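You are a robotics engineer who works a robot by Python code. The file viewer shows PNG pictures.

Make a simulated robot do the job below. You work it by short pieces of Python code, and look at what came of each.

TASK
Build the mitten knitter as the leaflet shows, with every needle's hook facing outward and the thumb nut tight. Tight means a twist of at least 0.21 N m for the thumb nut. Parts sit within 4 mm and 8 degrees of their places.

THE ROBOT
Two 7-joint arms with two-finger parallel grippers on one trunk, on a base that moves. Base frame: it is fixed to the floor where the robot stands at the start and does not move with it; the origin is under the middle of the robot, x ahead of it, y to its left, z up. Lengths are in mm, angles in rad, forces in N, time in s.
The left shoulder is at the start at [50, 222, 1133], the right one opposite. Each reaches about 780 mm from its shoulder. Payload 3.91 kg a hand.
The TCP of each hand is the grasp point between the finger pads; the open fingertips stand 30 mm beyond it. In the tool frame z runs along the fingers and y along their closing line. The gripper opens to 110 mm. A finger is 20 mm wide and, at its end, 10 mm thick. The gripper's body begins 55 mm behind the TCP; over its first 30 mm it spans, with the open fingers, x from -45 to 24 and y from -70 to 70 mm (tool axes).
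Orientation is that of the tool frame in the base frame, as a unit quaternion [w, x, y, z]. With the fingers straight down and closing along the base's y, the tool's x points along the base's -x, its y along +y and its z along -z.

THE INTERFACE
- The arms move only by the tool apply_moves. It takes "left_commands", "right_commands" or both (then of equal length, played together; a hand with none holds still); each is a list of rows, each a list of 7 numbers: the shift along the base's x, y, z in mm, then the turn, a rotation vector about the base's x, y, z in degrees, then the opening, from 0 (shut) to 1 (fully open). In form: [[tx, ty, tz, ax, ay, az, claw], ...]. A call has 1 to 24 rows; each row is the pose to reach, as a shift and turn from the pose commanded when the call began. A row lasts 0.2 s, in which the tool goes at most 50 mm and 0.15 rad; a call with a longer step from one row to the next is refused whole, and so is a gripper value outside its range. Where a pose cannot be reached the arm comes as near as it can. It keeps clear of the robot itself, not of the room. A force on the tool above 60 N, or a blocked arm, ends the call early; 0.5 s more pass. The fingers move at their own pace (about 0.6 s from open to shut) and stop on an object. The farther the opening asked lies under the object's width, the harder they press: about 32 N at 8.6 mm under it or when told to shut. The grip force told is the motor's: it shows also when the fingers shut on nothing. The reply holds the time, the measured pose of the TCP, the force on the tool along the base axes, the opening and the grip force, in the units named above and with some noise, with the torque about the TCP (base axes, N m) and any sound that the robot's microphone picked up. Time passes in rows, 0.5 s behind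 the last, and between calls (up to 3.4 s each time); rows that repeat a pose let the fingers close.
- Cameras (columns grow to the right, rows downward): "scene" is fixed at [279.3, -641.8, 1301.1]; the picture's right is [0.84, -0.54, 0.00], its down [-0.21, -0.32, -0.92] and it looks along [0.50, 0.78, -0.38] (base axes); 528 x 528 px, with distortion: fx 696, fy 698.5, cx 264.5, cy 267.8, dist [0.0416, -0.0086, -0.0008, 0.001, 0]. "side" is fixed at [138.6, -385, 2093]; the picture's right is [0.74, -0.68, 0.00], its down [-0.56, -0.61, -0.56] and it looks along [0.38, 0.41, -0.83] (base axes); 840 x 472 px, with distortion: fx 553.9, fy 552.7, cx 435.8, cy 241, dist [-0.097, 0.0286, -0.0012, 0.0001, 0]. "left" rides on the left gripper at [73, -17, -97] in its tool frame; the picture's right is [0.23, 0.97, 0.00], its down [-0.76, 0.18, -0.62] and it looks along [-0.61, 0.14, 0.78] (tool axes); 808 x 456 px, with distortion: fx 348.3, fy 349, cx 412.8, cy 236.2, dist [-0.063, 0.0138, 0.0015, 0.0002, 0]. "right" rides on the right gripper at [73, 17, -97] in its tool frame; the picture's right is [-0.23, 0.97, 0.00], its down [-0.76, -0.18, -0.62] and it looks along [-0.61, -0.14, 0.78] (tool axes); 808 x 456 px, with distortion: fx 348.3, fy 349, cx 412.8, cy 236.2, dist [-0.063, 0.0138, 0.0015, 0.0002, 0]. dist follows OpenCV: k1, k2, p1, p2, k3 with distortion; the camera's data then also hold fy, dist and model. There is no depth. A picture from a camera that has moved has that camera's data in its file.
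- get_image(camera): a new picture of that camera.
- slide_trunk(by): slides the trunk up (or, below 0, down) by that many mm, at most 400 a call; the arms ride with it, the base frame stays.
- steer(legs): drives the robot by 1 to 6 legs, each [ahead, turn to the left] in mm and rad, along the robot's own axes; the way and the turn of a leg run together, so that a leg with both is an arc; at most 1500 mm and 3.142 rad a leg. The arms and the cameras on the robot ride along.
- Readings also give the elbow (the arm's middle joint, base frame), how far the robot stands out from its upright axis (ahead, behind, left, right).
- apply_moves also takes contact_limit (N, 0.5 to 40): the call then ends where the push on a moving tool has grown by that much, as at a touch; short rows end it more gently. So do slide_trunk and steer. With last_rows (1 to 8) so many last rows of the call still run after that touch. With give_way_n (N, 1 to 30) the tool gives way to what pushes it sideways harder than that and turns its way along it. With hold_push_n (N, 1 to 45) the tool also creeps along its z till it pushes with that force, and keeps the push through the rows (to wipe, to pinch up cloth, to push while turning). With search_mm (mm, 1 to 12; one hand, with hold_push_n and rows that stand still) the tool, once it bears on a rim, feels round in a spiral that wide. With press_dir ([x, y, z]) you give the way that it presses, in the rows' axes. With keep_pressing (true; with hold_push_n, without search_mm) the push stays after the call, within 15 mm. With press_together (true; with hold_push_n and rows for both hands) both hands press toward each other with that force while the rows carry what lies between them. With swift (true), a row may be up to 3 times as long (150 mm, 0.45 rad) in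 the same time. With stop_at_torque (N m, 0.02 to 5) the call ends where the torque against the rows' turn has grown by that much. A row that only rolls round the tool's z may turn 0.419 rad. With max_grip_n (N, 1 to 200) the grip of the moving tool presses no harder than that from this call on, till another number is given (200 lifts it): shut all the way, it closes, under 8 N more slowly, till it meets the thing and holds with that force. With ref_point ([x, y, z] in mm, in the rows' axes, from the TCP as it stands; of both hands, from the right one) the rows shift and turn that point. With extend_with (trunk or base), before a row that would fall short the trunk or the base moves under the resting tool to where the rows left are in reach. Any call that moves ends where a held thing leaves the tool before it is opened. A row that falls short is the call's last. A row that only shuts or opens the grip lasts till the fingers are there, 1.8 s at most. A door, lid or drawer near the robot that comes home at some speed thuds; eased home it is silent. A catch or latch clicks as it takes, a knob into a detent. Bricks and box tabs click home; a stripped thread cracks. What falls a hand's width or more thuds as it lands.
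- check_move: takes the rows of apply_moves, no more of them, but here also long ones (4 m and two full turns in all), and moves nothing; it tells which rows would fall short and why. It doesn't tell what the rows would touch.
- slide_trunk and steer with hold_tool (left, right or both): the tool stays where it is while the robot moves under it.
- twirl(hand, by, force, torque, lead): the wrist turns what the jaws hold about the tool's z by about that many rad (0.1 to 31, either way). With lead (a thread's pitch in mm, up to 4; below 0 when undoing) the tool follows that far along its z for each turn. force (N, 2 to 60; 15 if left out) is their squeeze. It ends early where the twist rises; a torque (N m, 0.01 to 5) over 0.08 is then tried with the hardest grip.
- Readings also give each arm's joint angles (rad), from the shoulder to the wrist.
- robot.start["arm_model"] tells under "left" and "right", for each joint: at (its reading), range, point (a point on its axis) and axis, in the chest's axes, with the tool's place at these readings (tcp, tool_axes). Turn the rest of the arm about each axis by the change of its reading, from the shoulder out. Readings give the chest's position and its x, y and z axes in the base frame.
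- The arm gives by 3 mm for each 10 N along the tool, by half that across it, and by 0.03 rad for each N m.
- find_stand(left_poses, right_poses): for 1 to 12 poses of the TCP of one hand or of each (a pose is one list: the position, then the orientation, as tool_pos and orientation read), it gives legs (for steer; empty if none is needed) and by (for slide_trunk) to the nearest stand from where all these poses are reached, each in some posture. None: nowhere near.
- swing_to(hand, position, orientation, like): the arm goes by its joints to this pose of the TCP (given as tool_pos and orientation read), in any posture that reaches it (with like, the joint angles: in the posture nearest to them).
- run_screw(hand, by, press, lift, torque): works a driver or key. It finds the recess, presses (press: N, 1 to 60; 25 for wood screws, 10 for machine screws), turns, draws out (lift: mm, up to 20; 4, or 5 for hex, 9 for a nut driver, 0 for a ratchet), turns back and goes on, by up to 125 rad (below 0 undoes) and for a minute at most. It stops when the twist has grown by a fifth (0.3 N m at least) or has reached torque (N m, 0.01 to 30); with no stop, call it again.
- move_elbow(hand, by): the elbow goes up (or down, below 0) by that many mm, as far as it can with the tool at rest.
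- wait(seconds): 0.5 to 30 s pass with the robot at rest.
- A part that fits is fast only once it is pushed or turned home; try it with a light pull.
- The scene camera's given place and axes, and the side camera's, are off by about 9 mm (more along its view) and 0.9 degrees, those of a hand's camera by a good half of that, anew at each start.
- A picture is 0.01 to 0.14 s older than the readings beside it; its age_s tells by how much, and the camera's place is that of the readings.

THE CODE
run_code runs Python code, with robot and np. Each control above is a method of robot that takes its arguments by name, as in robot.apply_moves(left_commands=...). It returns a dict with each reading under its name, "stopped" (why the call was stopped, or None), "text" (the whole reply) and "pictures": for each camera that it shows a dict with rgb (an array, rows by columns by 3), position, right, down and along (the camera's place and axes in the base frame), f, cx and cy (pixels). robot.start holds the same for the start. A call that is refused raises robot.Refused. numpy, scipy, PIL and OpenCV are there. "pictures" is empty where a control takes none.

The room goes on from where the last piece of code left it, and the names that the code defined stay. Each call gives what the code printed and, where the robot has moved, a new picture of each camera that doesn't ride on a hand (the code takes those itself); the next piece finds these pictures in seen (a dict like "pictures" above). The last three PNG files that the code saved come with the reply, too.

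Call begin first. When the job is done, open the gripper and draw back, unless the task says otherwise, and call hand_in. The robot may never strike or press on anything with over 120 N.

Request:
begin()

```text
The code runs in /workdir/runs/start0.
time_s: 0.0
left_tool_pos: [325.6, 238.6, 1154.8]
left_orientation: [-0.001, -0.001, 1.0, 0.0]
left_wrist_force: [-0.3, 0.8, -0.9]
left_torque: [-0.02, -0.01, -0.03]
left_gripper_width: 110.0
left_gripper_force: 0.1
left_joint angles: [-0.288, 2.271, 0.787, 2.009, 2.339, -1.597, 0.831]
left_elbow: [121.0, 439.5, 1323.7]
right_tool_pos: [387.4, -112.0, 1132.3]
right_orientation: [0.0, 0.001, 1.0, 0.0]
right_wrist_force: [-0.6, 0.3, 0.1]
right_torque: [-0.02, 0.04, 0.02]
right_gripper_width: 110.0
right_gripper_force: 0.1
right_joint angles: [1.777, 0.532, -1.183, 1.765, -1.276, 2.009, -1.808]
right_elbow: [310.2, -355.7, 1195.9]
trunk travel left (down, up): [-375.0, 107.0]
robot x, y, heading: [3.8, 0.9, -0.002]
stands out: [433.0, 293.0, 514.0, 425.0]
chest position: [-0.0, -0.0, 1132.0]
chest axes: [[1.0, 0.0, 0.0], [0.0, 1.0, 0.0], [0.0, 0.0, 1.0]]
at 0 s; pictures: scene, side
```

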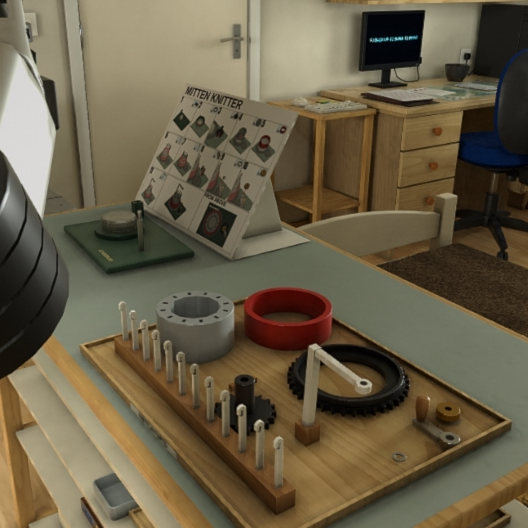

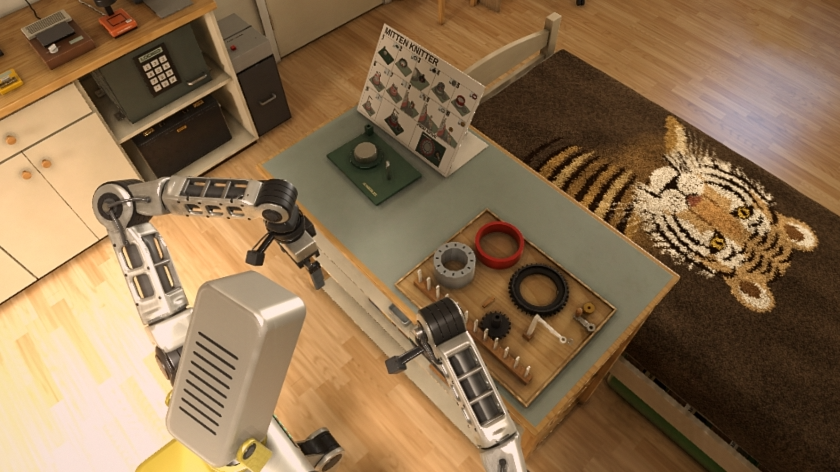

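```python
from PIL import Image
import cv2, json, time
print({k:(v if k not in('pictures','text') else '...') for k,v in robot.start.items()})
for c in ['left','right']:
    r=robot.get_image(camera=c)
    p=r['pictures'][c]
    print({k:v for k,v in p.items() if k!='rgb'})
    Image.fromarray(p['rgb']).save(f'{c}.png')
p=robot.start['pictures']['scene']
Image.fromarray(p['rgb']).crop((120,70,320,270)).resize((1000,1000),Image.LANCZOS).save('z.png')
```

```text
{'stopped': None, 'text': '...', 'time_s': 0.0, 'left_tool_pos': [325.6, 238.6, 1154.8], 'left_orientation': [-0.001, -0.001, 1.0, 0.0], 'left_wrist_force': [-0.3, 0.8, -0.9], 'left_torque': [-0.02, -0.01, -0.03], 'left_gripper_width': 110.0, 'left_gripper_force': 0.1, 'left_joint angles': [-0.288, 2.271, 0.787, 2.009, 2.339, -1.597, 0.831], 'left_elbow': [121.0, 439.5, 1323.7], 'right_tool_pos': [387.4, -112.0, 1132.3], 'right_orientation': [0.0, 0.001, 1.0, 0.0], 'right_wrist_force': [-0.6, 0.3, 0.1], 'right_torque': [-0.02, 0.04, 0.02], 'right_gripper_width': 110.0, 'right_gripper_force': 0.1, 'right_joint angles': [1.777, 0.532, -1.183, 1.765, -1.276, 2.009, -1.808], 'right_elbow': [310.2, -355.7, 1195.9], 'trunk travel left (down, up)': [-375.0, 107.0], 'robot x, y, heading': [3.8, 0.9, -0.002], 'stands out': [433.0, 293.0, 514.0, 425.0], 'chest position': [-0.0, -0.0, 1132.0], 'chest axes': [[1.0, 0.0, 0.0], [0.0, 1.0, 0.0], [0.0, 0.0, 1.0]], 'pictures': '...', 'arm_model': {'left': {'at': [-0.28798, 2.2712, 0.78627, 2.00887, 2.33857, -1.59645, 0.83095], 'range': [[-1.15192, 2.96706], [-0.40143, 2.56563], [-2.56563, 2.56563], [0.03491, 2.51327], [-2.86234, 2.86234], [-2.00713, 2.00713], [-3.00197, 3.00197]], 'point': [[50.0, 157.8, 0.0], [50.0, 222.2, 0.0], [66.3, 290.5, 55.2], [121.1, 440.7, 190.3], [193.7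, 382.7, 206.6], [325.8, 238.3, 211.7], [325.9, 238.3, 156.7]], 'axis': [[0.0, -1.0, 0.0], [0.9588, 0.0, -0.284], [-0.183, -0.7646, -0.618], [0.5252, 0.4553, -0.7189], [-0.6749, 0.7374, -0.0261], [-0.7377, -0.6752, -0.0004], [-0.0006, 0.0001, 1.0]], 'slides': [False, False, False, False, False, False, False], 'tcp': [325.9, 238.2, 21.7], 'tool_axes': [[-1.0, -0.0014, -0.0006], [-0.0014, 1.0, -0.0001], [0.0006, -0.0001, -1.0]]}, 'right': {'at': [1.77762, 0.5325, -1.18281, 1.76366, -1.27531, 2.00887, -1.80746], 'range': [[-1.15192, 2.96706], [-0.40143, 2.56563], [-2.56563, 2.56563], [0.03491, 2.51327], [-2.86234, 2.86234], [-2.00713, 2.00713], [-3.00197, 3.00197]], 'point': [[50.0, -157.8, 0.0], [50.0, -222.2, 0.0], [125.3, -267.6, 15.8], [308.6, -357.4, 62.0], [346.3, -283.2, 106.3], [388.1, -110.9, 189.4], [388.1, -110.9, 134.4]], 'axis': [[0.0, -1.0, 0.0], [0.2053, 0.0, -0.9787], [0.8432, -0.5077, 0.1768], [-0.378, -0.3259, 0.8665], [0.2136, 0.88, 0.4242], [-0.9719, 0.2356, 0.0007], [-0.0007, 0.0001, -1.0]], 'slides': [False, False, False, False, False, False, False], 'tcp': [388.0, -110.8, -0.6], 'tool_axes': [[-1.0, 0.0011, 0.0007], [0.0011, 1.0, 0.0001], [-0.0007, 0.0001, -1.0]]}}}
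{'position': array([ 251.4,  221. , 1251.8]), 'right': array([-2.287e-01,  9.735e-01,  1.000e-04]), 'down': array([0.7607, 0.1787, 0.624 ]), 'along': array([ 0.6075,  0.1428, -0.7814]), 'f': 348.3, 'cx': 412.8, 'cy': 236.2, 'fy': 349.0, 'dist': array([-0.063 ,  0.0138,  0.0015,  0.0002,  0.    ]), 'model': 'radial', 'age_s': 0.026}
{'position': array([ 315.6,  -94. , 1230. ]), 'right': array([0.2292, 0.9734, 0.0012]), 'down': array([ 0.7617, -0.1801,  0.6223]), 'along': array([ 0.606 , -0.1418, -0.7827]), 'f': 348.3, 'cx': 412.8, 'cy': 236.2, 'fy': 349.0, 'dist': array([-0.063 ,  0.0138,  0.0015,  0.0002,  0.    ]), 'model': 'radial', 'age_s': 0.053}
at 0 s; pictures: left.png, right.png, z.png
```

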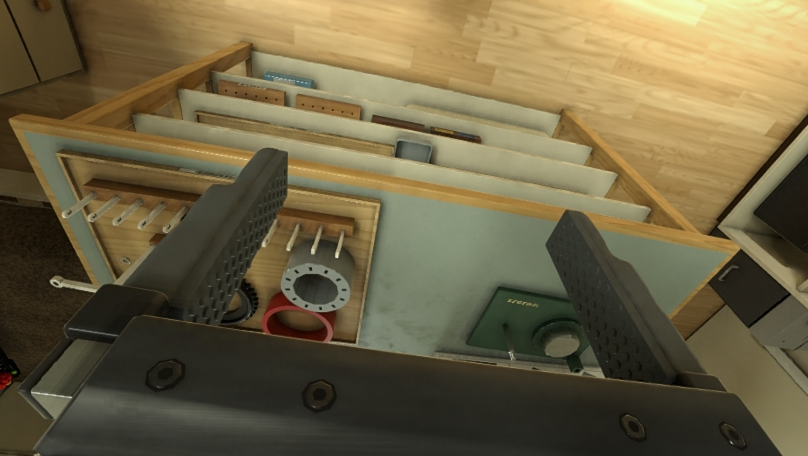

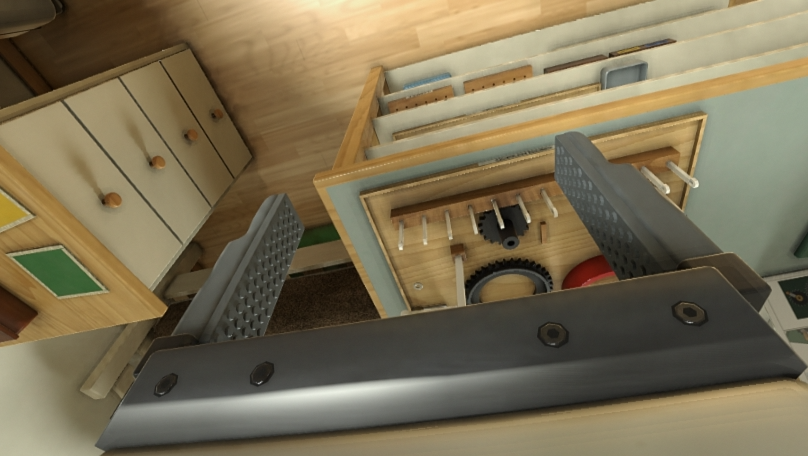

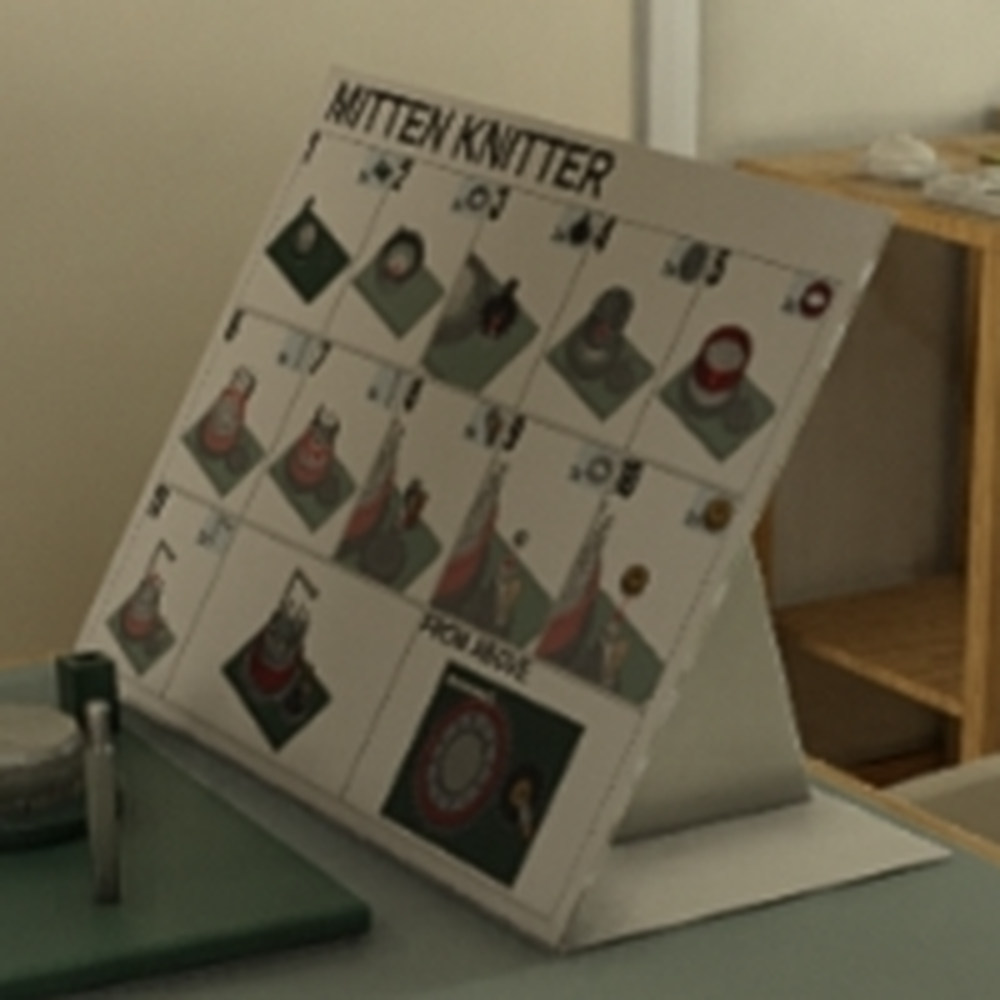

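```python
from scipy.spatial.transform import Rotation as Rot
from scipy.optimize import least_squares
def KD(p):
    K=np.array([[p['f'],0,p['cx']],[0,p.get('fy',p['f']),p['cy']],[0,0,1.]])
    return K,np.array(p.get('dist',np.zeros(5)),float)
def Rc(p): return np.array([p['right'],p['down'],p['along']],float)
def ray(p,uv):
    K,D=KD(p)
    n=cv2.undistortPointsIter(np.array([[uv]],float),K,D,None,None,(3,50,1e-9))[0,0]
    d=Rc(p).T@np.array([n[0],n[1],1]); return np.array(p['position'],float),d/np.linalg.norm(d)
def proj(p,P):
    K,D=KD(p); P=np.atleast_2d(np.array(P,float))
    Q=(P-np.array(p['position']))@Rc(p).T
    return cv2.projectPoints(Q.reshape(-1,1,3),np.zeros(3),np.zeros(3),K,D)[0].reshape(-1,2)
def onz(p,uv,z):
    o,d=ray(p,uv); return o+d*(z-o[2])/d[2]
def tri(obs):
    A=np.zeros((3,3));b=np.zeros(3);rs=[]
    for p,uv in obs:
        o,d=ray(p,uv);M=np.eye(3)-np.outer(d,d);A+=M;b+=M@o;rs.append((o,M))
    X=np.linalg.solve(A,b)
    return X,[round(float(np.linalg.norm(M@(X-o))),2) for o,M in rs]
np.set_printoptions(precision=2,suppress=True,linewidth=160)
S=robot.start['pictures']['scene'];D_=robot.start['pictures']['side']
print({k:v for k,v in S.items() if k!='rgb'})
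for n,a,b in [('tray far right',(510,424),(619,307)),('tray near left',(81,345),(396,283)),('leaflet TL',(186,83),(385,24)),('leaflet TR',(299,113),(486,85)),('leaflet BR',(232,259),(446,176)),('base corner near',(107,269),(376,205)),('base right',(194,253),(421,174)),('base left',(64,226),(327,156)),('hub',(119,216),(365,150)),('cyl',(195,305),(455,258)),('red',(288,303),(499,241)),('ring',(349,372),(539,288)),('nut',(449,409),(589,307)),('washer',(399,457),(563,358))]:
    print(n,tri([(S,a),(D_,b)]))
Image.fromarray(D_['rgb']).crop((380,190,640,420)).resize((1170,1035),Image.LANCZOS).save('z.png')
Image.fromarray(S['rgb']).crop((70,260,528,528)).resize((1374,804),Image.LANCZOS).save('z2.png')
```

```text
{'position': array([ 279.3, -641.8, 1301.1]), 'right': array([ 0.84, -0.54,  0.  ]), 'down': array([-0.21, -0.32, -0.92]), 'along': array([ 0.5 ,  0.78, -0.38]), 'f': 696.0, 'cx': 264.5, 'cy': 267.8, 'fy': 698.5, 'dist': array([ 0.04, -0.01, -0.  ,  0.  ,  0.  ]), 'model': 'radial', 'age_s': 0.045}
tray far right (array([ 910.01, -222.71,  818.87]), [15.77, 15.77])
tray near left (array([532.25, 206.14, 837.17]), [9.08, 9.08])
leaflet TL (array([1004.43,  796.3 , 1085.88]), [10.61, 10.61])
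leaflet TR (array([1038.04,  404.92, 1075.53]), [11.26, 11.26])
leaflet BR (array([881.74, 391.33, 826.57]), [10.23, 10.23])
base corner near (array([656.36, 437.89, 839.98]), [7.17, 7.17])
base right (array([829.68, 443.65, 831.99]), [9.56, 9.56])
base left (array([661.11, 679.92, 846.85]), [8.32, 8.32])
hub (array([746.45, 597.79, 875.55]), [8.53, 8.53])
cyl (array([674.78, 137.01, 888.58]), [9.1, 9.1])
red (array([807.69, 105.24, 869.53]), [8.01, 8.01])
ring (array([794.28, -53.8 , 839.53]), [8.64, 8.64])
nut (array([ 849.45, -174.92,  832.92]), [10.11, 10.11])
washer (array([ 697.09, -230.09,  858.56]), [4.81, 4.81])
at 0 s; pictures: z.png, z2.png
```

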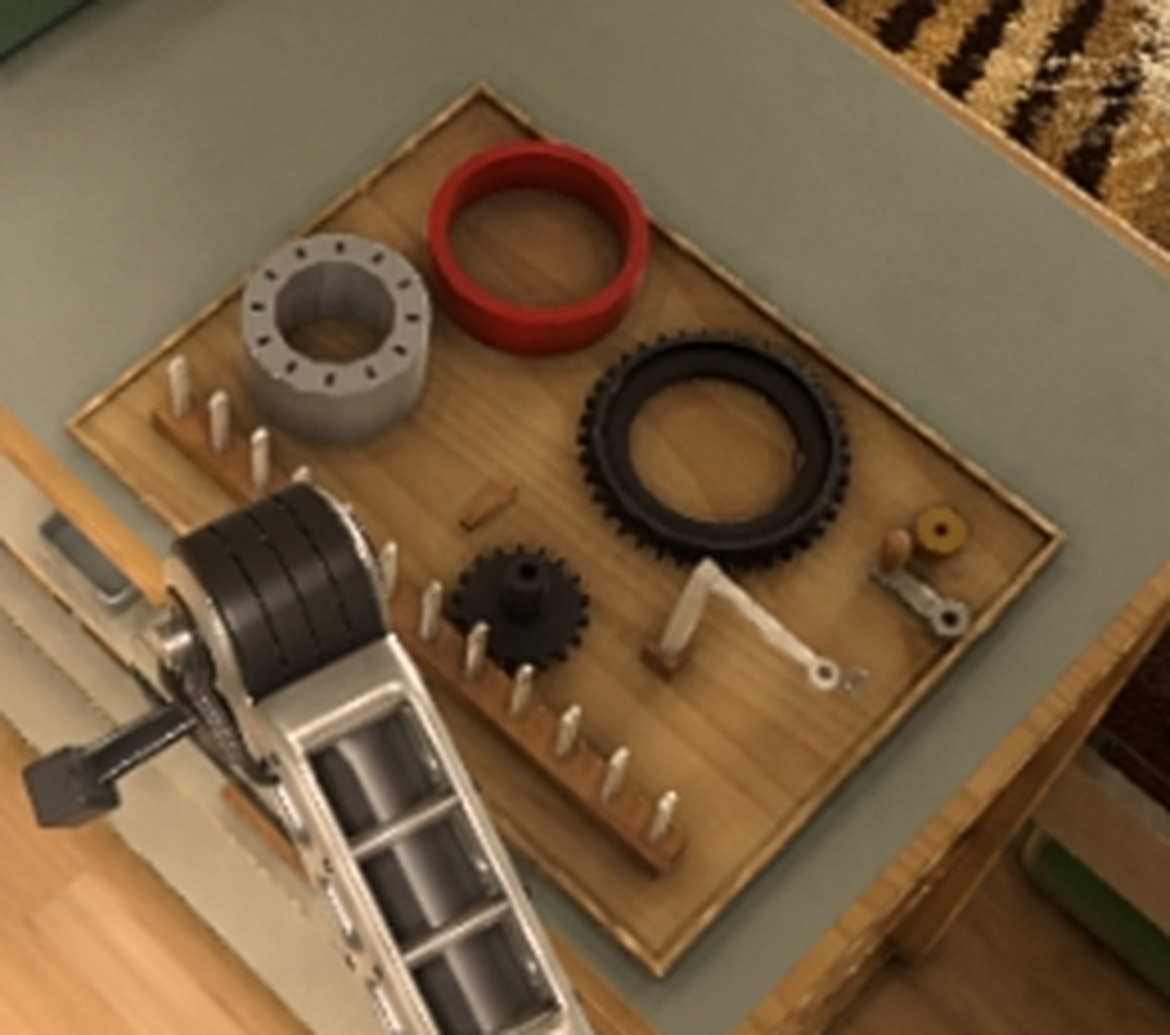

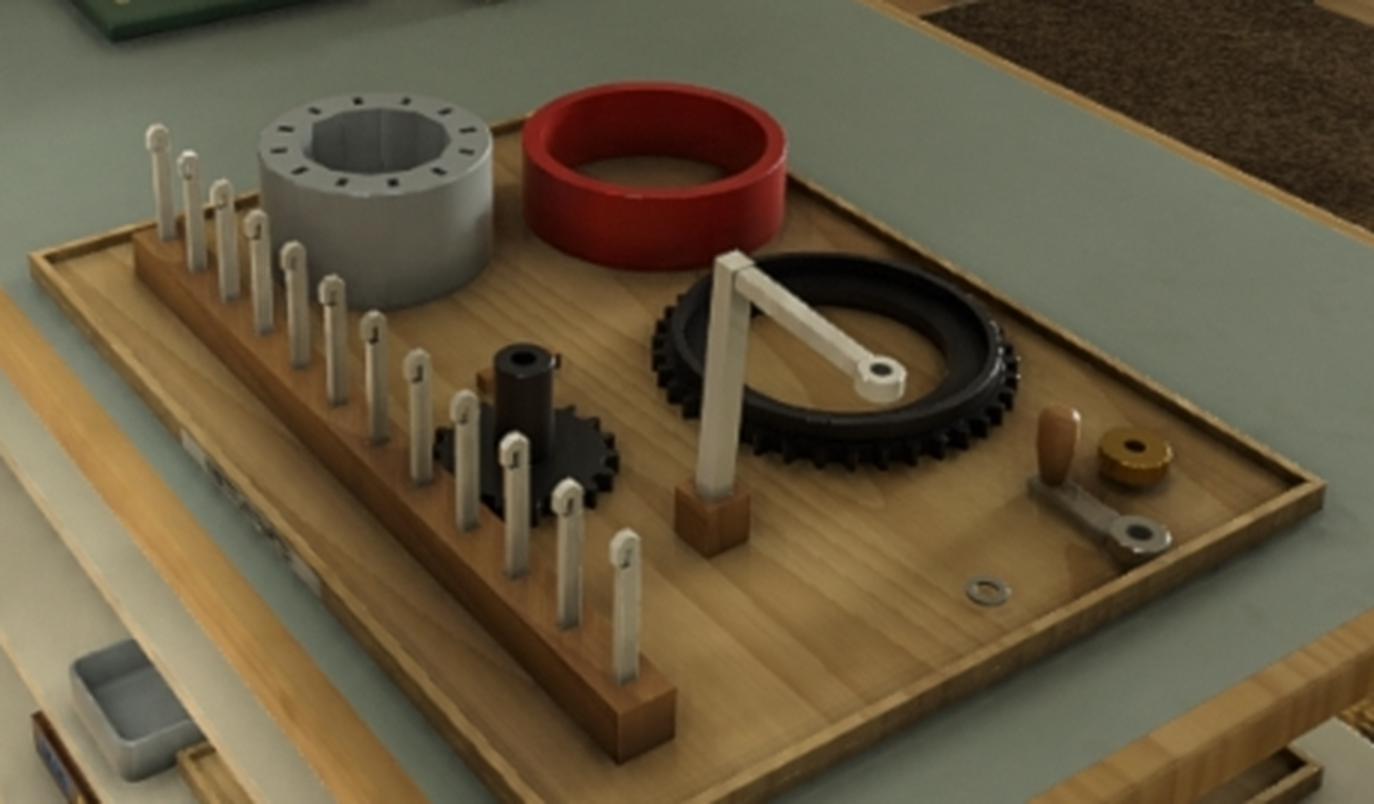

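```python
pl=robot.get_image(camera='left')['pictures']['left'];pr=robot.get_image(camera='right')['pictures']['right']
print(tri([(pl,(12,117)),(pr,(315,179))]))
for z in (815,825,835):
    print(z,onz(pl,(12,117),z),onz(pl,(738,246),z),onz(pr,(315,179),z))
print(tri([(pl,(381,201)),(pr,(707,114))]),tri([(pl,(57,152)),(pr,(360,192))]))
print(onz(pl,(250,44),0),onz(pl,(566,109),0),onz(pr,(378,68),0))
Image.fromarray(D_['rgb']).crop((60,160,560,472)).resize((1500,936),Image.LANCZOS).save('z.png')
qd=[0,0,1,0]
print(robot.find_stand(left_poses=[[745,600,900]+qd,[850,-175,850]+qd,[580,-180,880]+qd])['text'])
print(robot.find_stand(left_poses=[[745,600,900]+qd,[745,600,1050]+qd,[580,-180,880]+qd],right_poses=[[850,-175,850]+qd,[745,600,900]+qd])['text'])
print(robot.find_stand(right_poses=[[850,-175,850]+qd,[745,600,900]+qd,[580,-180,880]+qd])['text'])
```

```text
(array([ 520.95, -282.55,  798.63]), [2.88, 2.88])
815 [ 514.34 -264.94  815.  ] [482.81 850.98 815.  ] [ 510.15 -275.47  815.  ]
825 [ 508.32 -253.81  825.  ] [477.51 836.56 825.  ] [ 505.46 -271.1   825.  ]
835 [ 502.3  -242.69  835.  ] [472.21 822.14 835.  ] [ 500.78 -266.72  835.  ]
(array([541.2 , 239.53, 803.48]), [2.55, 2.55]) (array([ 550.23, -222.19,  815.05]), [5.6, 5.6])
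[ 564.27 -251.94    0.  ] [524.55 854.86   0.  ] [ 552.08 -266.31    0.  ]
legs: [[0.0, 0.321], [237.2, 0.0], [0.0, -1.368]]
by: 0.0
legs: None
by: None
legs: [[0.0, 0.785], [318.2, 0.0], [0.0, 0.262]]
by: 0.0
at 0 s; pictures: scene, side, z.png
```

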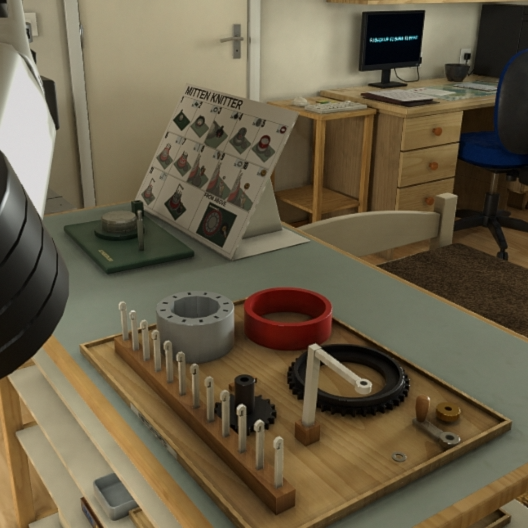

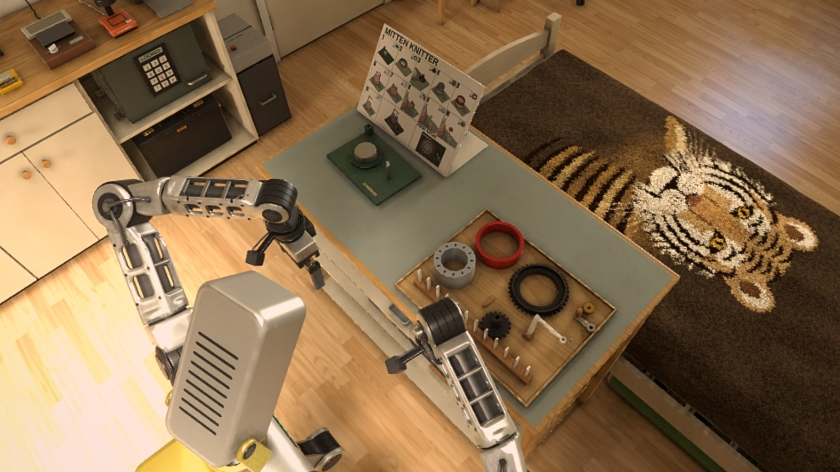

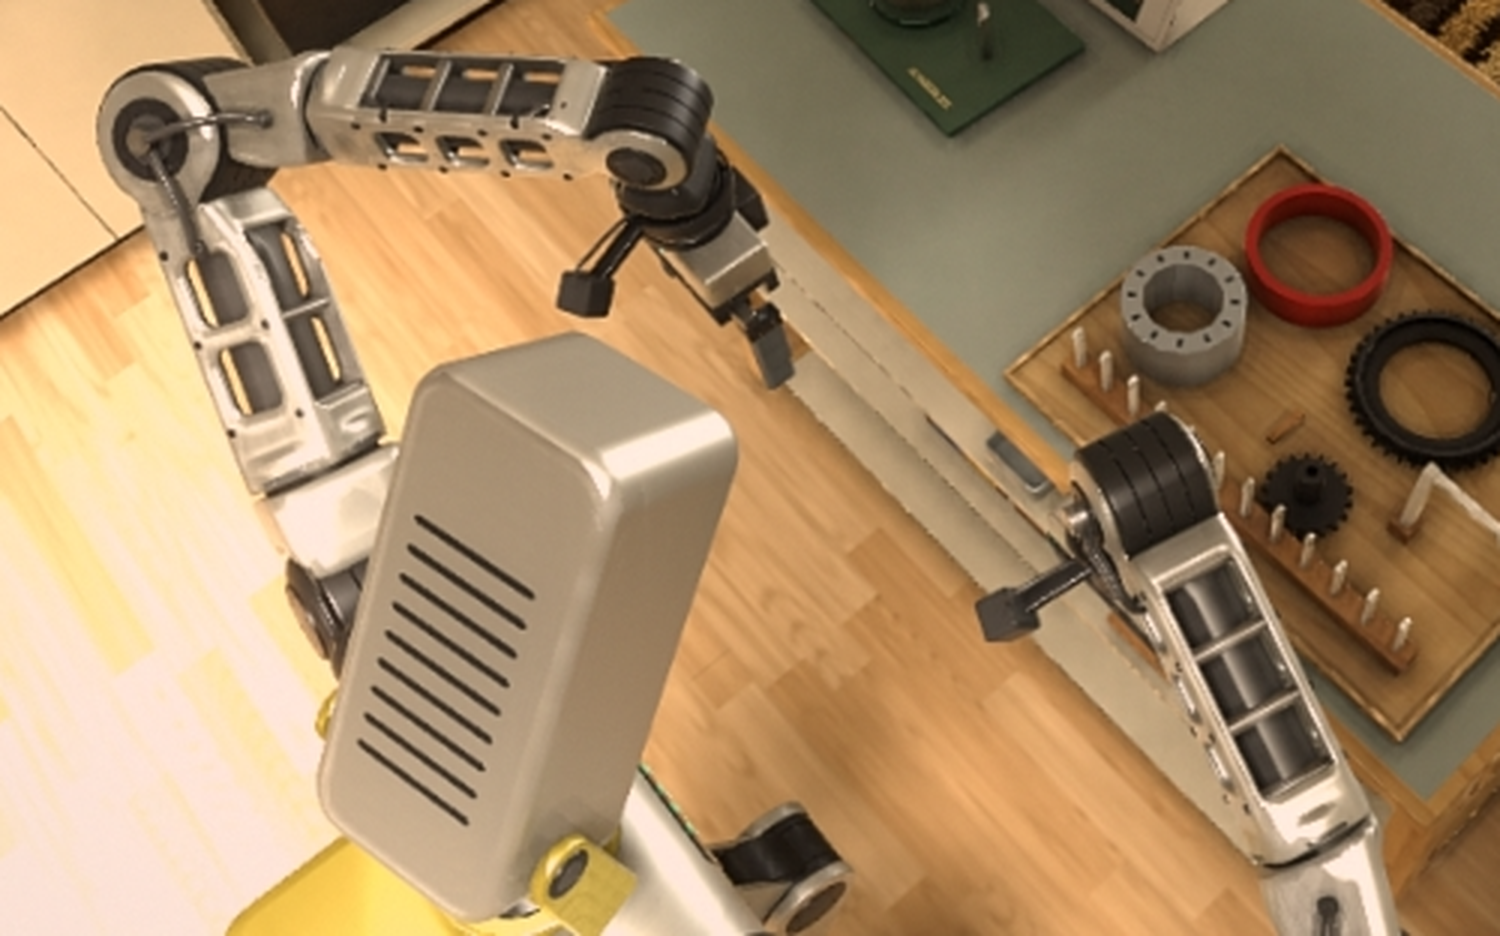

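```python
st=dict(robot.start)
GR={'left':1.0,'right':1.0}
def upd(r):
    global st
    for k,v in r.items():
        if k not in('pictures',): st[k]=v
    return r
def pos(h): return np.array(st[h+'_tool_pos'],float)
def q2R(q): return Rot.from_quat([q[1],q[2],q[3],q[0]])
def R2q(R):
    q=R.as_quat(); return [float(q[3]),float(q[0]),float(q[1]),float(q[2])]
def ori(h): return q2R(st[h+'_orientation'])
RD=q2R([0,0,1,0])
def Rz(d): return Rot.from_euler('z',d,degrees=True)
def Ry(d): return Rot.from_euler('y',d,degrees=True)
def Rx(d): return Rot.from_euler('x',d,degrees=True)
def down(yaw=0,tilt=0): # tilt>0: fingers lean forward (away from the camera side)
    return Rz(yaw)*Ry(-tilt)*RD
def rep(h,r=None):
    R=ori(h); m=R.as_matrix()
    print(h,'t',st['time_s'],'pos',pos(h),'z',m[:,2].round(3).tolist(),'yaw %.1f'%np.degrees(np.arctan2(-m[0,1],m[1,1])),'F',st[h+'_wrist_force'],'T',st[h+'_torque'],'w',st[h+'_gripper_width'],'gf',st[h+'_gripper_force'],'stop',st.get('stopped'))
def mkrows(dp,rv,g,step=40,astep=0.13,nmin=1):
    n=max(nmin,int(np.ceil(np.linalg.norm(dp)/step)),int(np.ceil(np.linalg.norm(rv)/astep)))
    return [[*(np.array(dp)*i/n),*(np.degrees(rv)*i/n),g] for i in range(1,n+1)]
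def fl(rows): return [[float(x) for x in r] for r in rows]
def sounds(r):
    for l in r['text'].split('\n'):
        if any(w in l.lower() for w in('sound','heard','short','stopped','micro')): print('   >>',l)
def rel(h,dp=(0,0,0),rv=(0,0,0),g=None,step=40,astep=0.13,hold=0,nmin=1,**kw):
    if g is not None: GR[h]=g
    dp=np.array(dp,float);rv=np.array(rv,float)
    n=len(mkrows(dp,rv,0,step,astep,nmin)); k=int(np.ceil(n/(24-hold)))
    for i in range(k):
        rows=mkrows(dp/k,rv/k,GR[h],step,astep,int(np.ceil(nmin/k)))
        if i==k-1: rows+= [rows[-1]]*hold
        r=upd(robot.apply_moves(**{h+'_commands':fl(rows)},**kw)); sounds(r)
        if r['stopped']: break
    return r
def delta(h,P=None,R=None):
    dp=np.zeros(3) if P is None else np.array(P,float)-pos(h)
    rv=np.zeros(3) if R is None else (R*ori(h).inv()).as_rotvec()
    return dp,rv
def go(h,P=None,R=None,g=None,fix=0,**kw):
    dp,rv=delta(h,P,R); r=rel(h,dp,rv,g,**kw)
    for i in range(fix):
        if r['stopped']: break
        dp,rv=delta(h,P,R)
        if np.linalg.norm(dp)<0.4 and np.linalg.norm(rv)<0.003: break
        if np.linalg.norm(dp)>15: print('far off',dp);break
        r=rel(h,dp,rv,hold=1)
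    return r
def chk(h,P=None,R=None):
    dp,rv=delta(h,P,R)
    r=robot.check_move(**{h+'_commands':fl([[*dp,*np.degrees(rv),GR[h]]])}); return r['text']
PIC={}
def snap(c,name=None,rot=False,save=True,scale=1.6):
    r=robot.get_image(camera=c); p=r['pictures'][c]
    name=name or c
    if c in('left','right'):
        p['tp']=pos(c).copy();p['tR']=ori(c)
    PIC[name]=p
    if save:
        im=Image.fromarray(p['rgb'])
        if scale!=1: im=im.resize((int(im.width*scale),int(im.height*scale)),Image.LANCZOS)
        if rot: im=im.rotate(180)
        im.save(name+'.png')
    return p
print(chk('right',[350,-112,1132],down(0,-45)))
r=go('right',[350,-112,1132],down(0,-40));rep('right');print(r['text'])
snap('right',scale=1)
```

```text
every row is in reach
right t 1.6 pos [ 351.7 -111.8 1132.5] z [-0.641, 0.001, -0.767] yaw 0.1 F [-0.2, 0.0, -0.1] T [0.0, 0.0, -0.02] w 110.0 gf 0.0 stop None
time_s: 1.6
left_tool_pos: [325.7, 238.5, 1154.9]
left_orientation: [0.0, -0.001, 1.0, 0.0]
left_wrist_force: [0.5, -0.7, 1.2]
left_torque: [0.04, -0.01, -0.01]
left_gripper_width: 110.0
left_gripper_force: 0.0
left_joint angles: [-0.288, 2.271, 0.785, 2.011, 2.337, -1.595, 0.831]
left_elbow: [122.0, 442.5, 1320.9]
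right_tool_pos: [351.7, -111.8, 1132.5]
right_orientation: [-0.341, -0.001, 0.94, 0.001]
right_wrist_force: [-0.2, 0.0, -0.1]
right_torque: [0.0, 0.0, -0.02]
right_gripper_width: 110.0
right_gripper_force: 0.0
right_joint angles: [1.986, 0.476, -1.696, 1.473, -0.572, 2.011, -1.97]
right_elbow: [302.2, -341.8, 1242.0]
right joints allow a turn about the tool's z of: [5.585, -1.047]
trunk travel left (down, up): [-375.0, 107.0]
robot x, y, heading: [3.8, 0.9, -0.002]
stands out: [529.0, 293.0, 514.0, 407.0]
chest position: [0.3, -0.3, 1134.4]
chest axes: [[1.0, 0.0, 0.0001], [0.0, 1.0, 0.0001], [-0.0001, -0.0001, 1.0]]
at 2 s; pictures: scene, side, right.png
```

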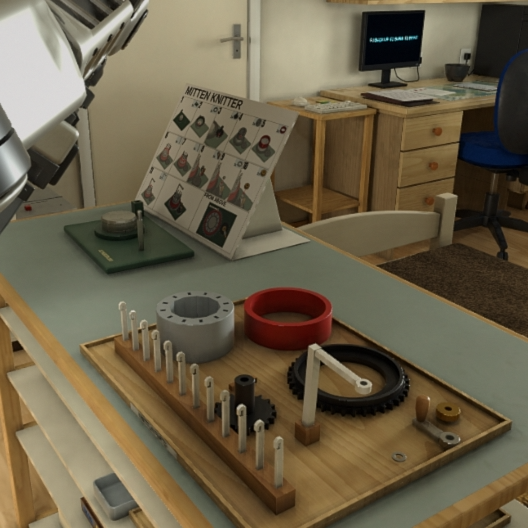

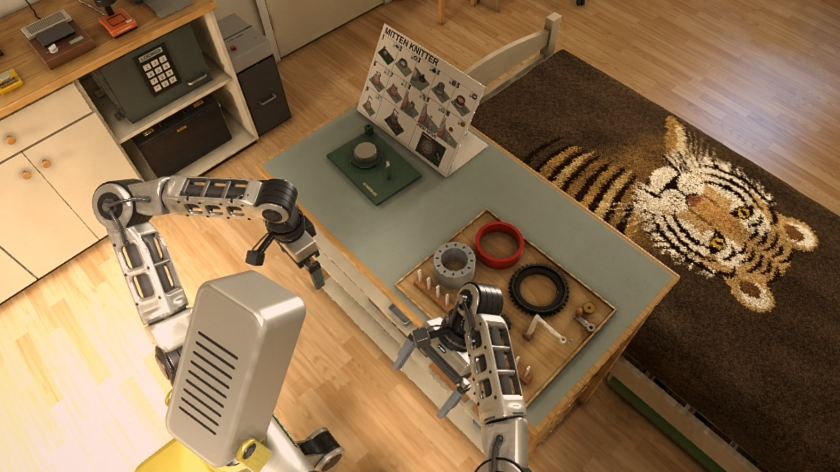

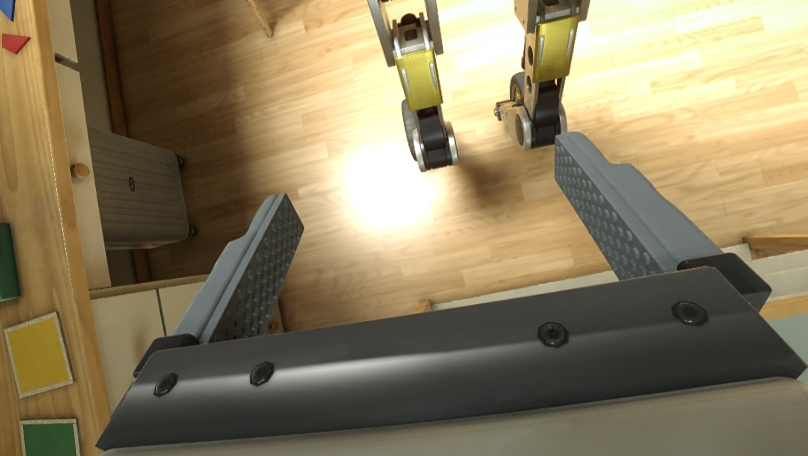

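```python
print(tri([(PIC['right'],(436,155)),(D_,(325,445))]))
go('right',[330,-200,1132],down());rep('right');print(st['stands out'],st['right_elbow'])
qd=[0,0,1,0]
for P in ([[745,600,900]],[[850,-175,850]],[[745,600,900],[580,-180,880]],[[745,600,900],[800,-50,830]],[[745,600,1020],[580,-180,880],[800,-50,830]]):
    print(P,robot.find_stand(left_poses=[p+qd for p in P])['text'].replace('\n',' '),'|',robot.find_stand(right_poses=[p+qd for p in P])['text'].replace('\n',' '))
```

```text
(array([208.33, -64.07, 886.74]), [69.07, 69.07])
right t 3.2 pos [ 329.2 -199.8 1131.9] z [-0.002, 0.006, -1.0] yaw -0.0 F [-0.7, -0.4, -0.1] T [0.02, -0.01, -0.02] w 110.0 gf 0.1 stop None
[374.0, 293.0, 514.0, 512.0] [201.6, -450.5, 1253.4]
[[745, 600, 900]] legs: [[0.0, 0.785], [318.2, 0.0], [0.0, -1.047]] by: 0.0 | legs: [[0.0, 1.211], [640.8, 0.0], [0.0, -0.949]] by: 0.0
[[850, -175, 850]] legs: [[0.0, -0.321], [237.2, 0.0], [0.0, -0.726]] by: 0.0 | legs: [[225.0, 0.0], [0.0, 0.524]] by: -100.0
[[745, 600, 900], [580, -180, 880]] legs: [[0.0, 0.321], [237.2, 0.0], [0.0, -0.845]] by: 0.0 | legs: [[0.0, 0.927], [375.0, 0.0], [0.0, 0.12]] by: 0.0
[[745, 600, 900], [800, -50, 830]] legs: [[0.0, 0.588], [270.4, 0.0], [0.0, -1.635]] by: 0.0 | legs: [[0.0, 0.927], [375.0, 0.0], [0.0, 0.12]] by: 0.0
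[[745, 600, 1020], [580, -180, 880], [800, -50, 830]] legs: [[0.0, 0.588], [270.4, 0.0], [0.0, -1.635]] by: 0.0 | legs: [[0.0, 0.927], [375.0, 0.0], [0.0, 0.12]] by: 0.0
at 3 s; pictures: scene, side
```

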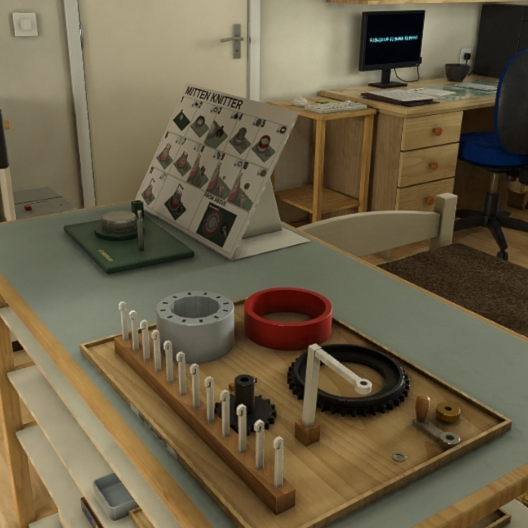

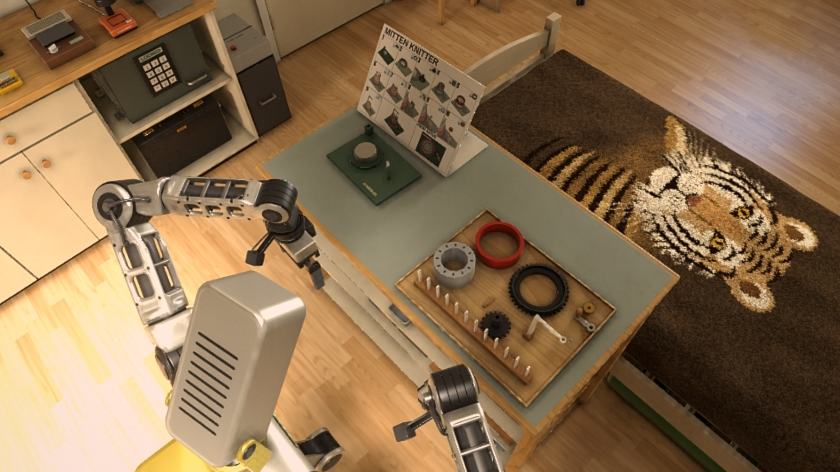

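```python
print(tri([(PIC['right'],(540,130)),(D_,(325,445))]))
for z in (300,400,500): print(z,onz(PIC['right'],(436,170),z),onz(PIC['right'],(540,148),z),onz(PIC['right'],(410,140),z))
print(chk('right',[150,-330,1050],down()),chk('left',[150,330,1050],down()))
print([m for m in dir(robot) if not m.startswith('_')])
```

```text
(array([160.54, 102.15, 505.14]), [3.51, 3.51])
300 [ 155.17 -131.79  300.  ] [153.18 151.34 300.  ] [  57.16 -187.59  300.  ]
400 [ 176.46 -127.95  400.  ] [174.68 125.48 400.  ] [  88.74 -177.9   400.  ]
500 [ 197.76 -124.11  500.  ] [196.19  99.62 500.  ] [ 120.32 -168.21  500.  ]
right hand would fall short: row 1 (row 1: joint 4 at its end (1 is at the shoulder); short by 80.0 mm and 0.0 rad; the last pose is in reach with the trunk moved by -100.0 mm; with extend_with the robot looks for a place from which the rows are in reach) left hand would fall short: row 1 (row 1: joint 4, 6 at its end (1 is at the shoulder); short by 65.0 mm and 0.0 rad; the last pose is in reach with the trunk moved by -100.0 mm; with extend_with the robot looks for a place from which the rows are in reach)
['Refused', 'start']
at 3 s; pictures: scene, side
```

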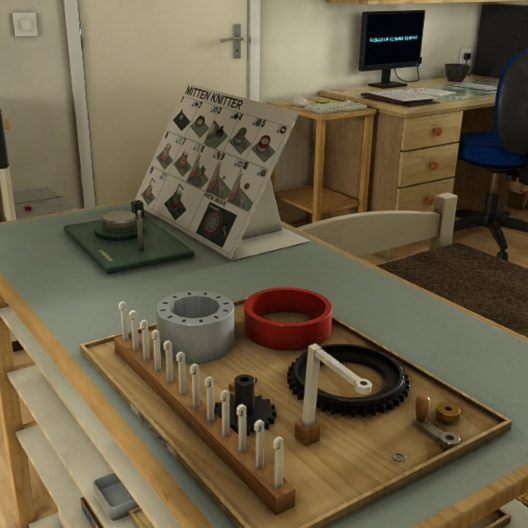

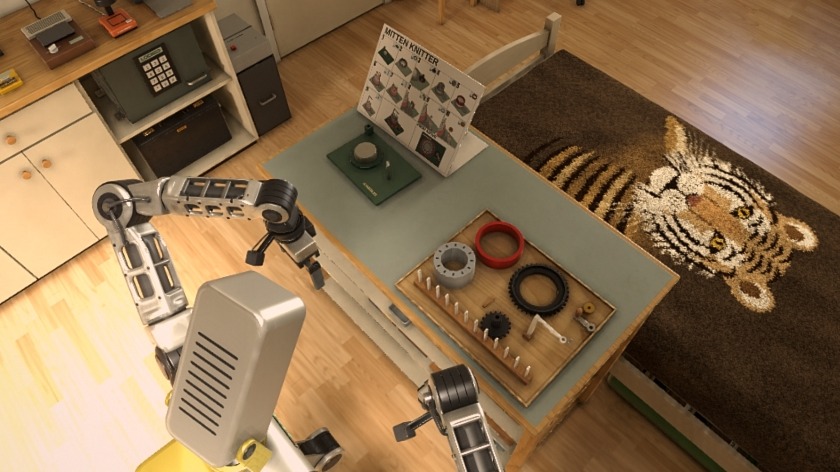

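```python
AM=robot.start['arm_model']
def fk(h,q):
    m=AM[h];R=np.eye(3);t=np.zeros(3);pts=[]
    for i in range(7):
        a=np.array(m['axis'][i]);p=np.array(m['point'][i])
        Ri=Rot.from_rotvec(a/np.linalg.norm(a)*(q[i]-m['at'][i])).as_matrix()
        pts.append(R@p+t)
        t=R@(p-Ri@p)+t;R=R@Ri
    return R@np.array(m['tcp'])+t,R@np.array(m['tool_axes']).T,pts
def ik(h,P,R,stand,q0=None,marg=0.03):
    x,y,hd,z=stand;Rb=Rz(hd).as_matrix()
    Pc=Rb.T@(np.array(P,float)-[x,y,z]);Rr=Rb.T@R.as_matrix()
    rg=np.array(AM[h]['range']);lo=rg[:,0]+marg;hi=rg[:,1]-marg
    q0=np.clip(np.array(q0 if q0 is not None else AM[h]['at']),lo+1e-3,hi-1e-3)
    def f(q):
        p,r,_=fk(h,q);return np.r_[p-Pc,200*Rot.from_matrix(r@Rr.T).as_rotvec(),0.3*(q-q0)]
    s=least_squares(f,q0,bounds=(lo,hi),max_nfev=60)
    return s.x,np.linalg.norm(s.fun[:6])
print(fk('right',st['right_joint angles'])[0])
for q4 in (0.035,0.3,0.5,0.7,1.0,1.5,2,2.5):
    q=list(AM['right']['at']);q[3]=q4;pts=fk('right',q)[2];print(q4,np.linalg.norm(pts[5]-pts[1]))
for uv in [(0,303),(110,238),(235,170),(262,135)]: print(onz(D_,uv,0))
for uv in [(0,128),(210,12)]: print(onz(D_,uv,900))
```

```text
[ 329.07 -199.52   -2.14]
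0.035 586.2116985366962
0.3 584.9991245298779
0.5 577.2873042353949
0.7 563.8091025973033
1.0 533.090151565099
1.5 455.7616952912217
2 350.1187078346481
2.5 222.76094156677263
[-569.39 1711.62    0.  ]
[ -33.44 1695.32    0.  ]
[ 631.84 1648.1     0.  ]
[ 866.38 1763.48    0.  ]
[ -55.37 1467.64  900.  ]
[ 755.14 1531.42  900.  ]
at 3 s; pictures: none, as the robot has not moved
```

```python
def drive_to(x,y,hd,back=False):
    x0,y0,h0=st['robot x, y, heading'];a=np.arctan2(y-y0,x-x0);d=np.hypot(x-x0,y-y0)
    w=lambda t:(t+np.pi)%(2*np.pi)-np.pi
    if back:a=w(a+np.pi);d=-d
    legs=[[0,w(a-h0)],[d,0],[0,w(np.radians(hd)-a)]]
    r=upd(robot.steer(legs=fl(legs)));sounds(r);print(legs,st['robot x, y, heading'],r['stopped']);return r
r=drive_to(225,400,30);print(r['text'])
```

```text
[[0, np.float64(1.0666982690770173)], [np.float64(456.30061363097025), 0], [0, np.float64(-0.5410994934787183)]] [219.6, 407.6, 0.543] None
time_s: 10.5
left_tool_pos: [376.4, 777.6, 1155.7]
left_orientation: [0.0, -0.269, 0.963, 0.0]
left_wrist_force: [0.0, 0.0, 0.1]
left_torque: [-0.01, -0.02, 0.01]
left_gripper_width: 110.0
left_gripper_force: 0.1
left_joint angles: [-0.284, 2.272, 0.787, 2.005, 2.342, -1.6, 0.829]
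left_elbow: [95.4, 843.0, 1321.6]
right_tool_pos: [606.6, 405.6, 1132.3]
right_orientation: [0.001, -0.27, 0.963, -0.001]
right_wrist_force: [-0.4, 0.3, -0.2]
right_torque: [0.01, 0.04, 0.01]
right_gripper_width: 110.0
right_gripper_force: 0.1
right_joint angles: [2.288, 0.925, -1.712, 2.049, -0.988, 1.759, -1.993]
right_elbow: [626.8, 127.5, 1258.9]
trunk travel left (down, up): [-374.0, 109.0]
robot x, y, heading: [219.6, 407.6, 0.543]
stands out: [374.0, 293.0, 514.0, 511.0]
chest position: [222.3, 405.0, 1132.0]
chest axes: [[0.8553, 0.5182, -0.0001], [-0.5182, 0.8553, 0.0001], [0.0001, -0.0001, 1.0]]
at 10 s; pictures: scene, side
```

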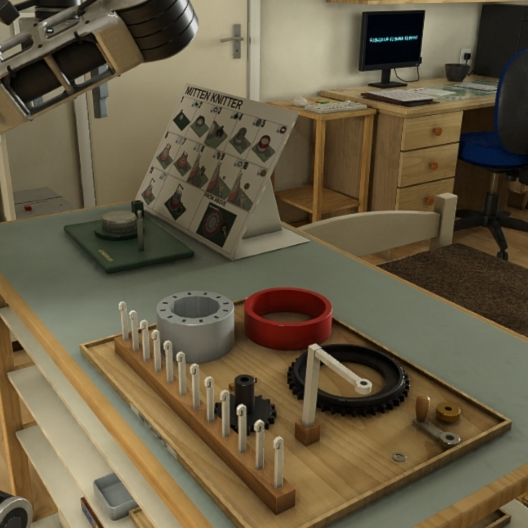

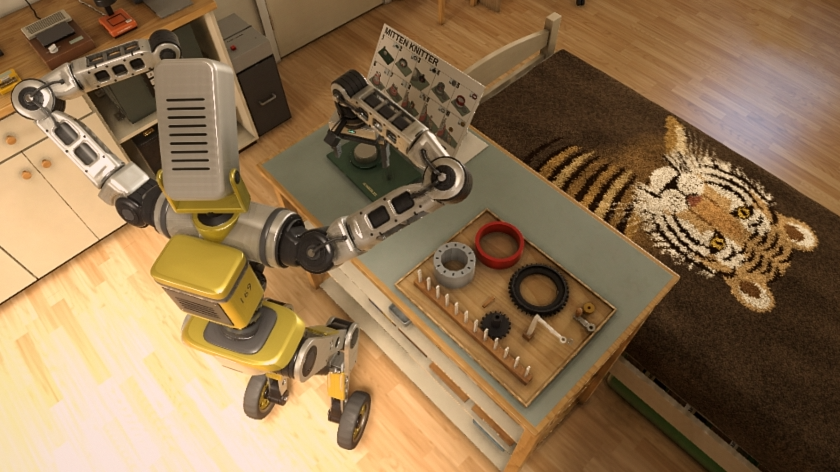

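```python
CO={'right':np.array([73,17,-97.]),'left':np.array([73,-17,-97.])}
YO={'right':13.2,'left':-13.2}
def campose(h,C,yaw,tilt):
    R=Rz(yaw)*Ry(-tilt)*Rz(YO[h])*RD
    return np.array(C,float)-R.apply(CO[h]),R
P,R=campose('right',[690,600,1130],0,32);print(P,chk('right',P,R))
go('right',P,R);rep('right');p=snap('right','L0',rot=True,scale=2);print(p['position'],p['along'],p['right'])
```

```text
[ 804.97  600.12 1087.46] every row is in reach
right t 12.5 pos [ 807.4  599.3 1087.7] z [0.525, -0.005, -0.851] yaw 11.1 F [-0.1, -0.2, 0.4] T [-0.01, -0.01, -0.01] w 110.0 gf 0.1 stop None
[ 693.9  600.4 1130.5] [ 0.94 -0.   -0.34] [ 0.    1.   -0.01]
at 12 s; pictures: scene, side, L0.png
```

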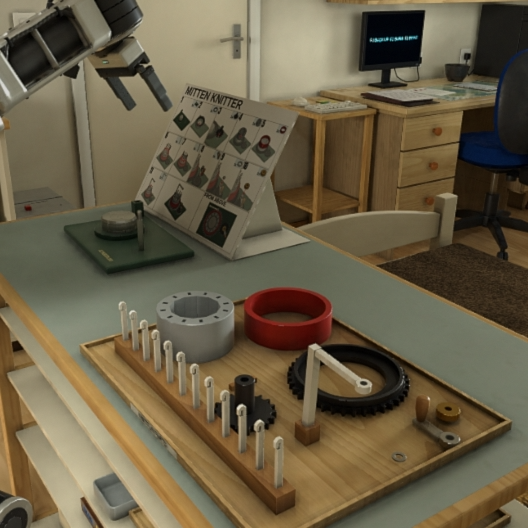

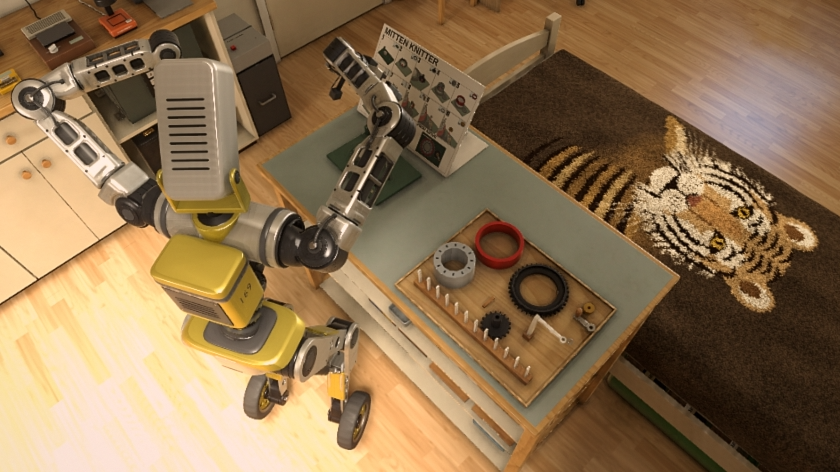

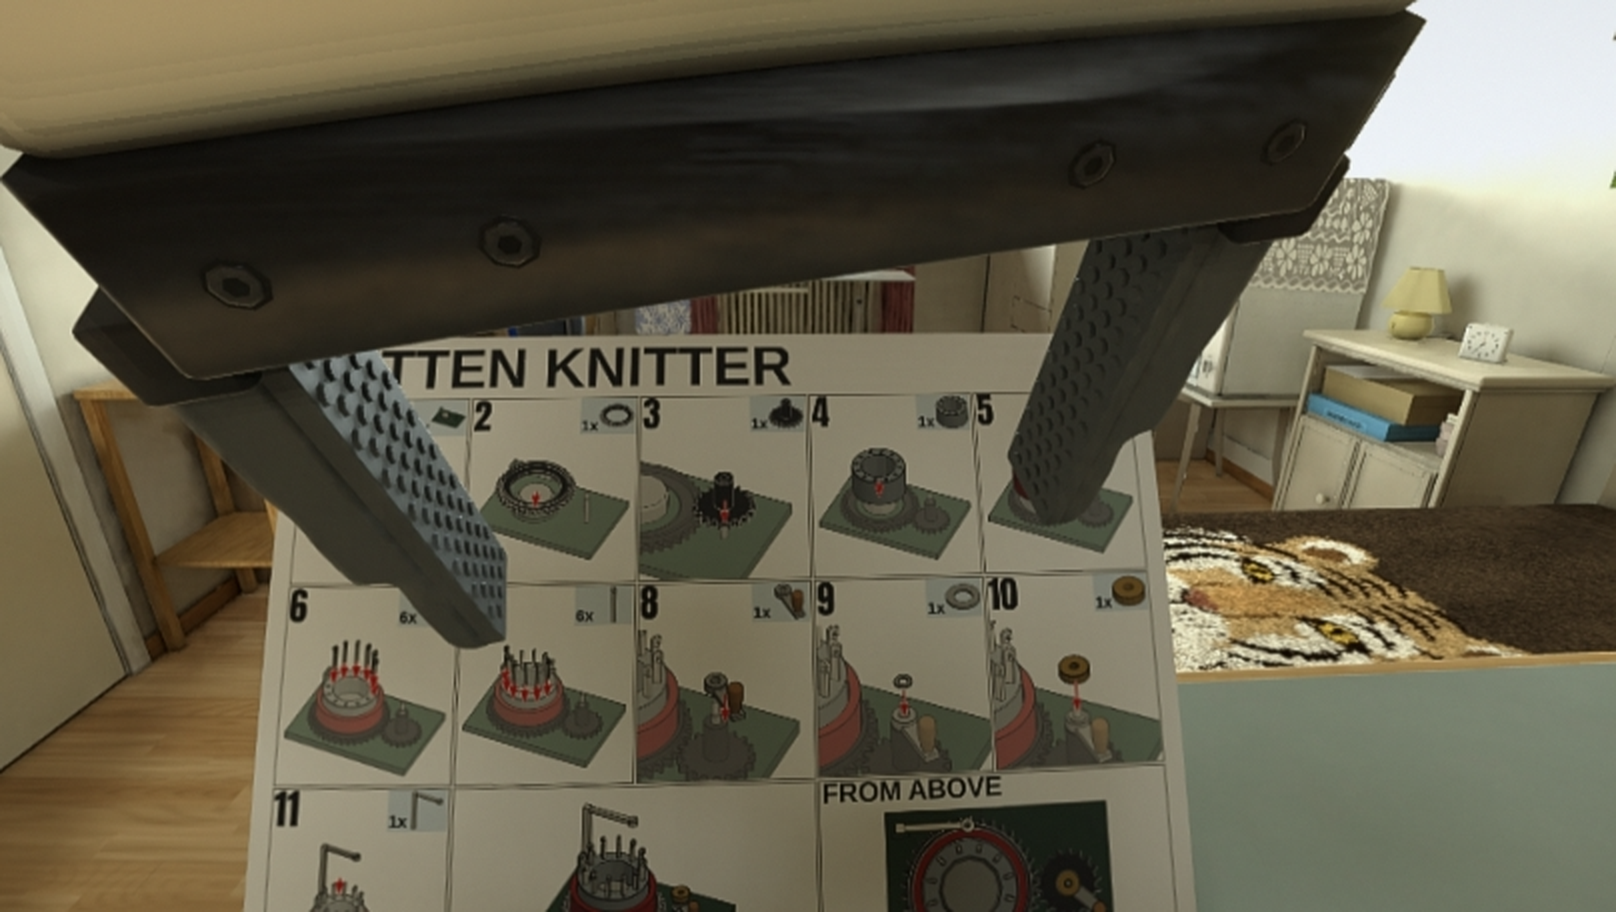

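```python
P,R=campose('right',[740,520,1040],0,22);print(P,chk('right',P,R))
go('right',P,R);rep('right');p=snap('right','L1',rot=True,scale=2)
P,R=campose('right',[775,520,1095],0,25);print(P,chk('right',P,R))
go('right',P,R);rep('right');p=snap('right','L2',rot=True,scale=2)
```

```text
[845.83 520.12 978.14] every row is in reach
right t 13.9 pos [842.6 517.7 976.6] z [0.377, 0.003, -0.926] yaw 12.1 F [0.0, 0.3, 0.3] T [0.03, -0.02, 0.05] w 110.0 gf 0.0 stop None
[ 883.92  520.12 1038.76] every row is in reach
right t 14.8 pos [ 885.   524.3 1040.5] z [0.422, 0.002, -0.906] yaw 12.2 F [0.3, 0.0, -1.2] T [-0.02, 0.0, -0.01] w 110.0 gf 0.0 stop None
at 15 s; pictures: scene, side, L1.png, L2.png
```

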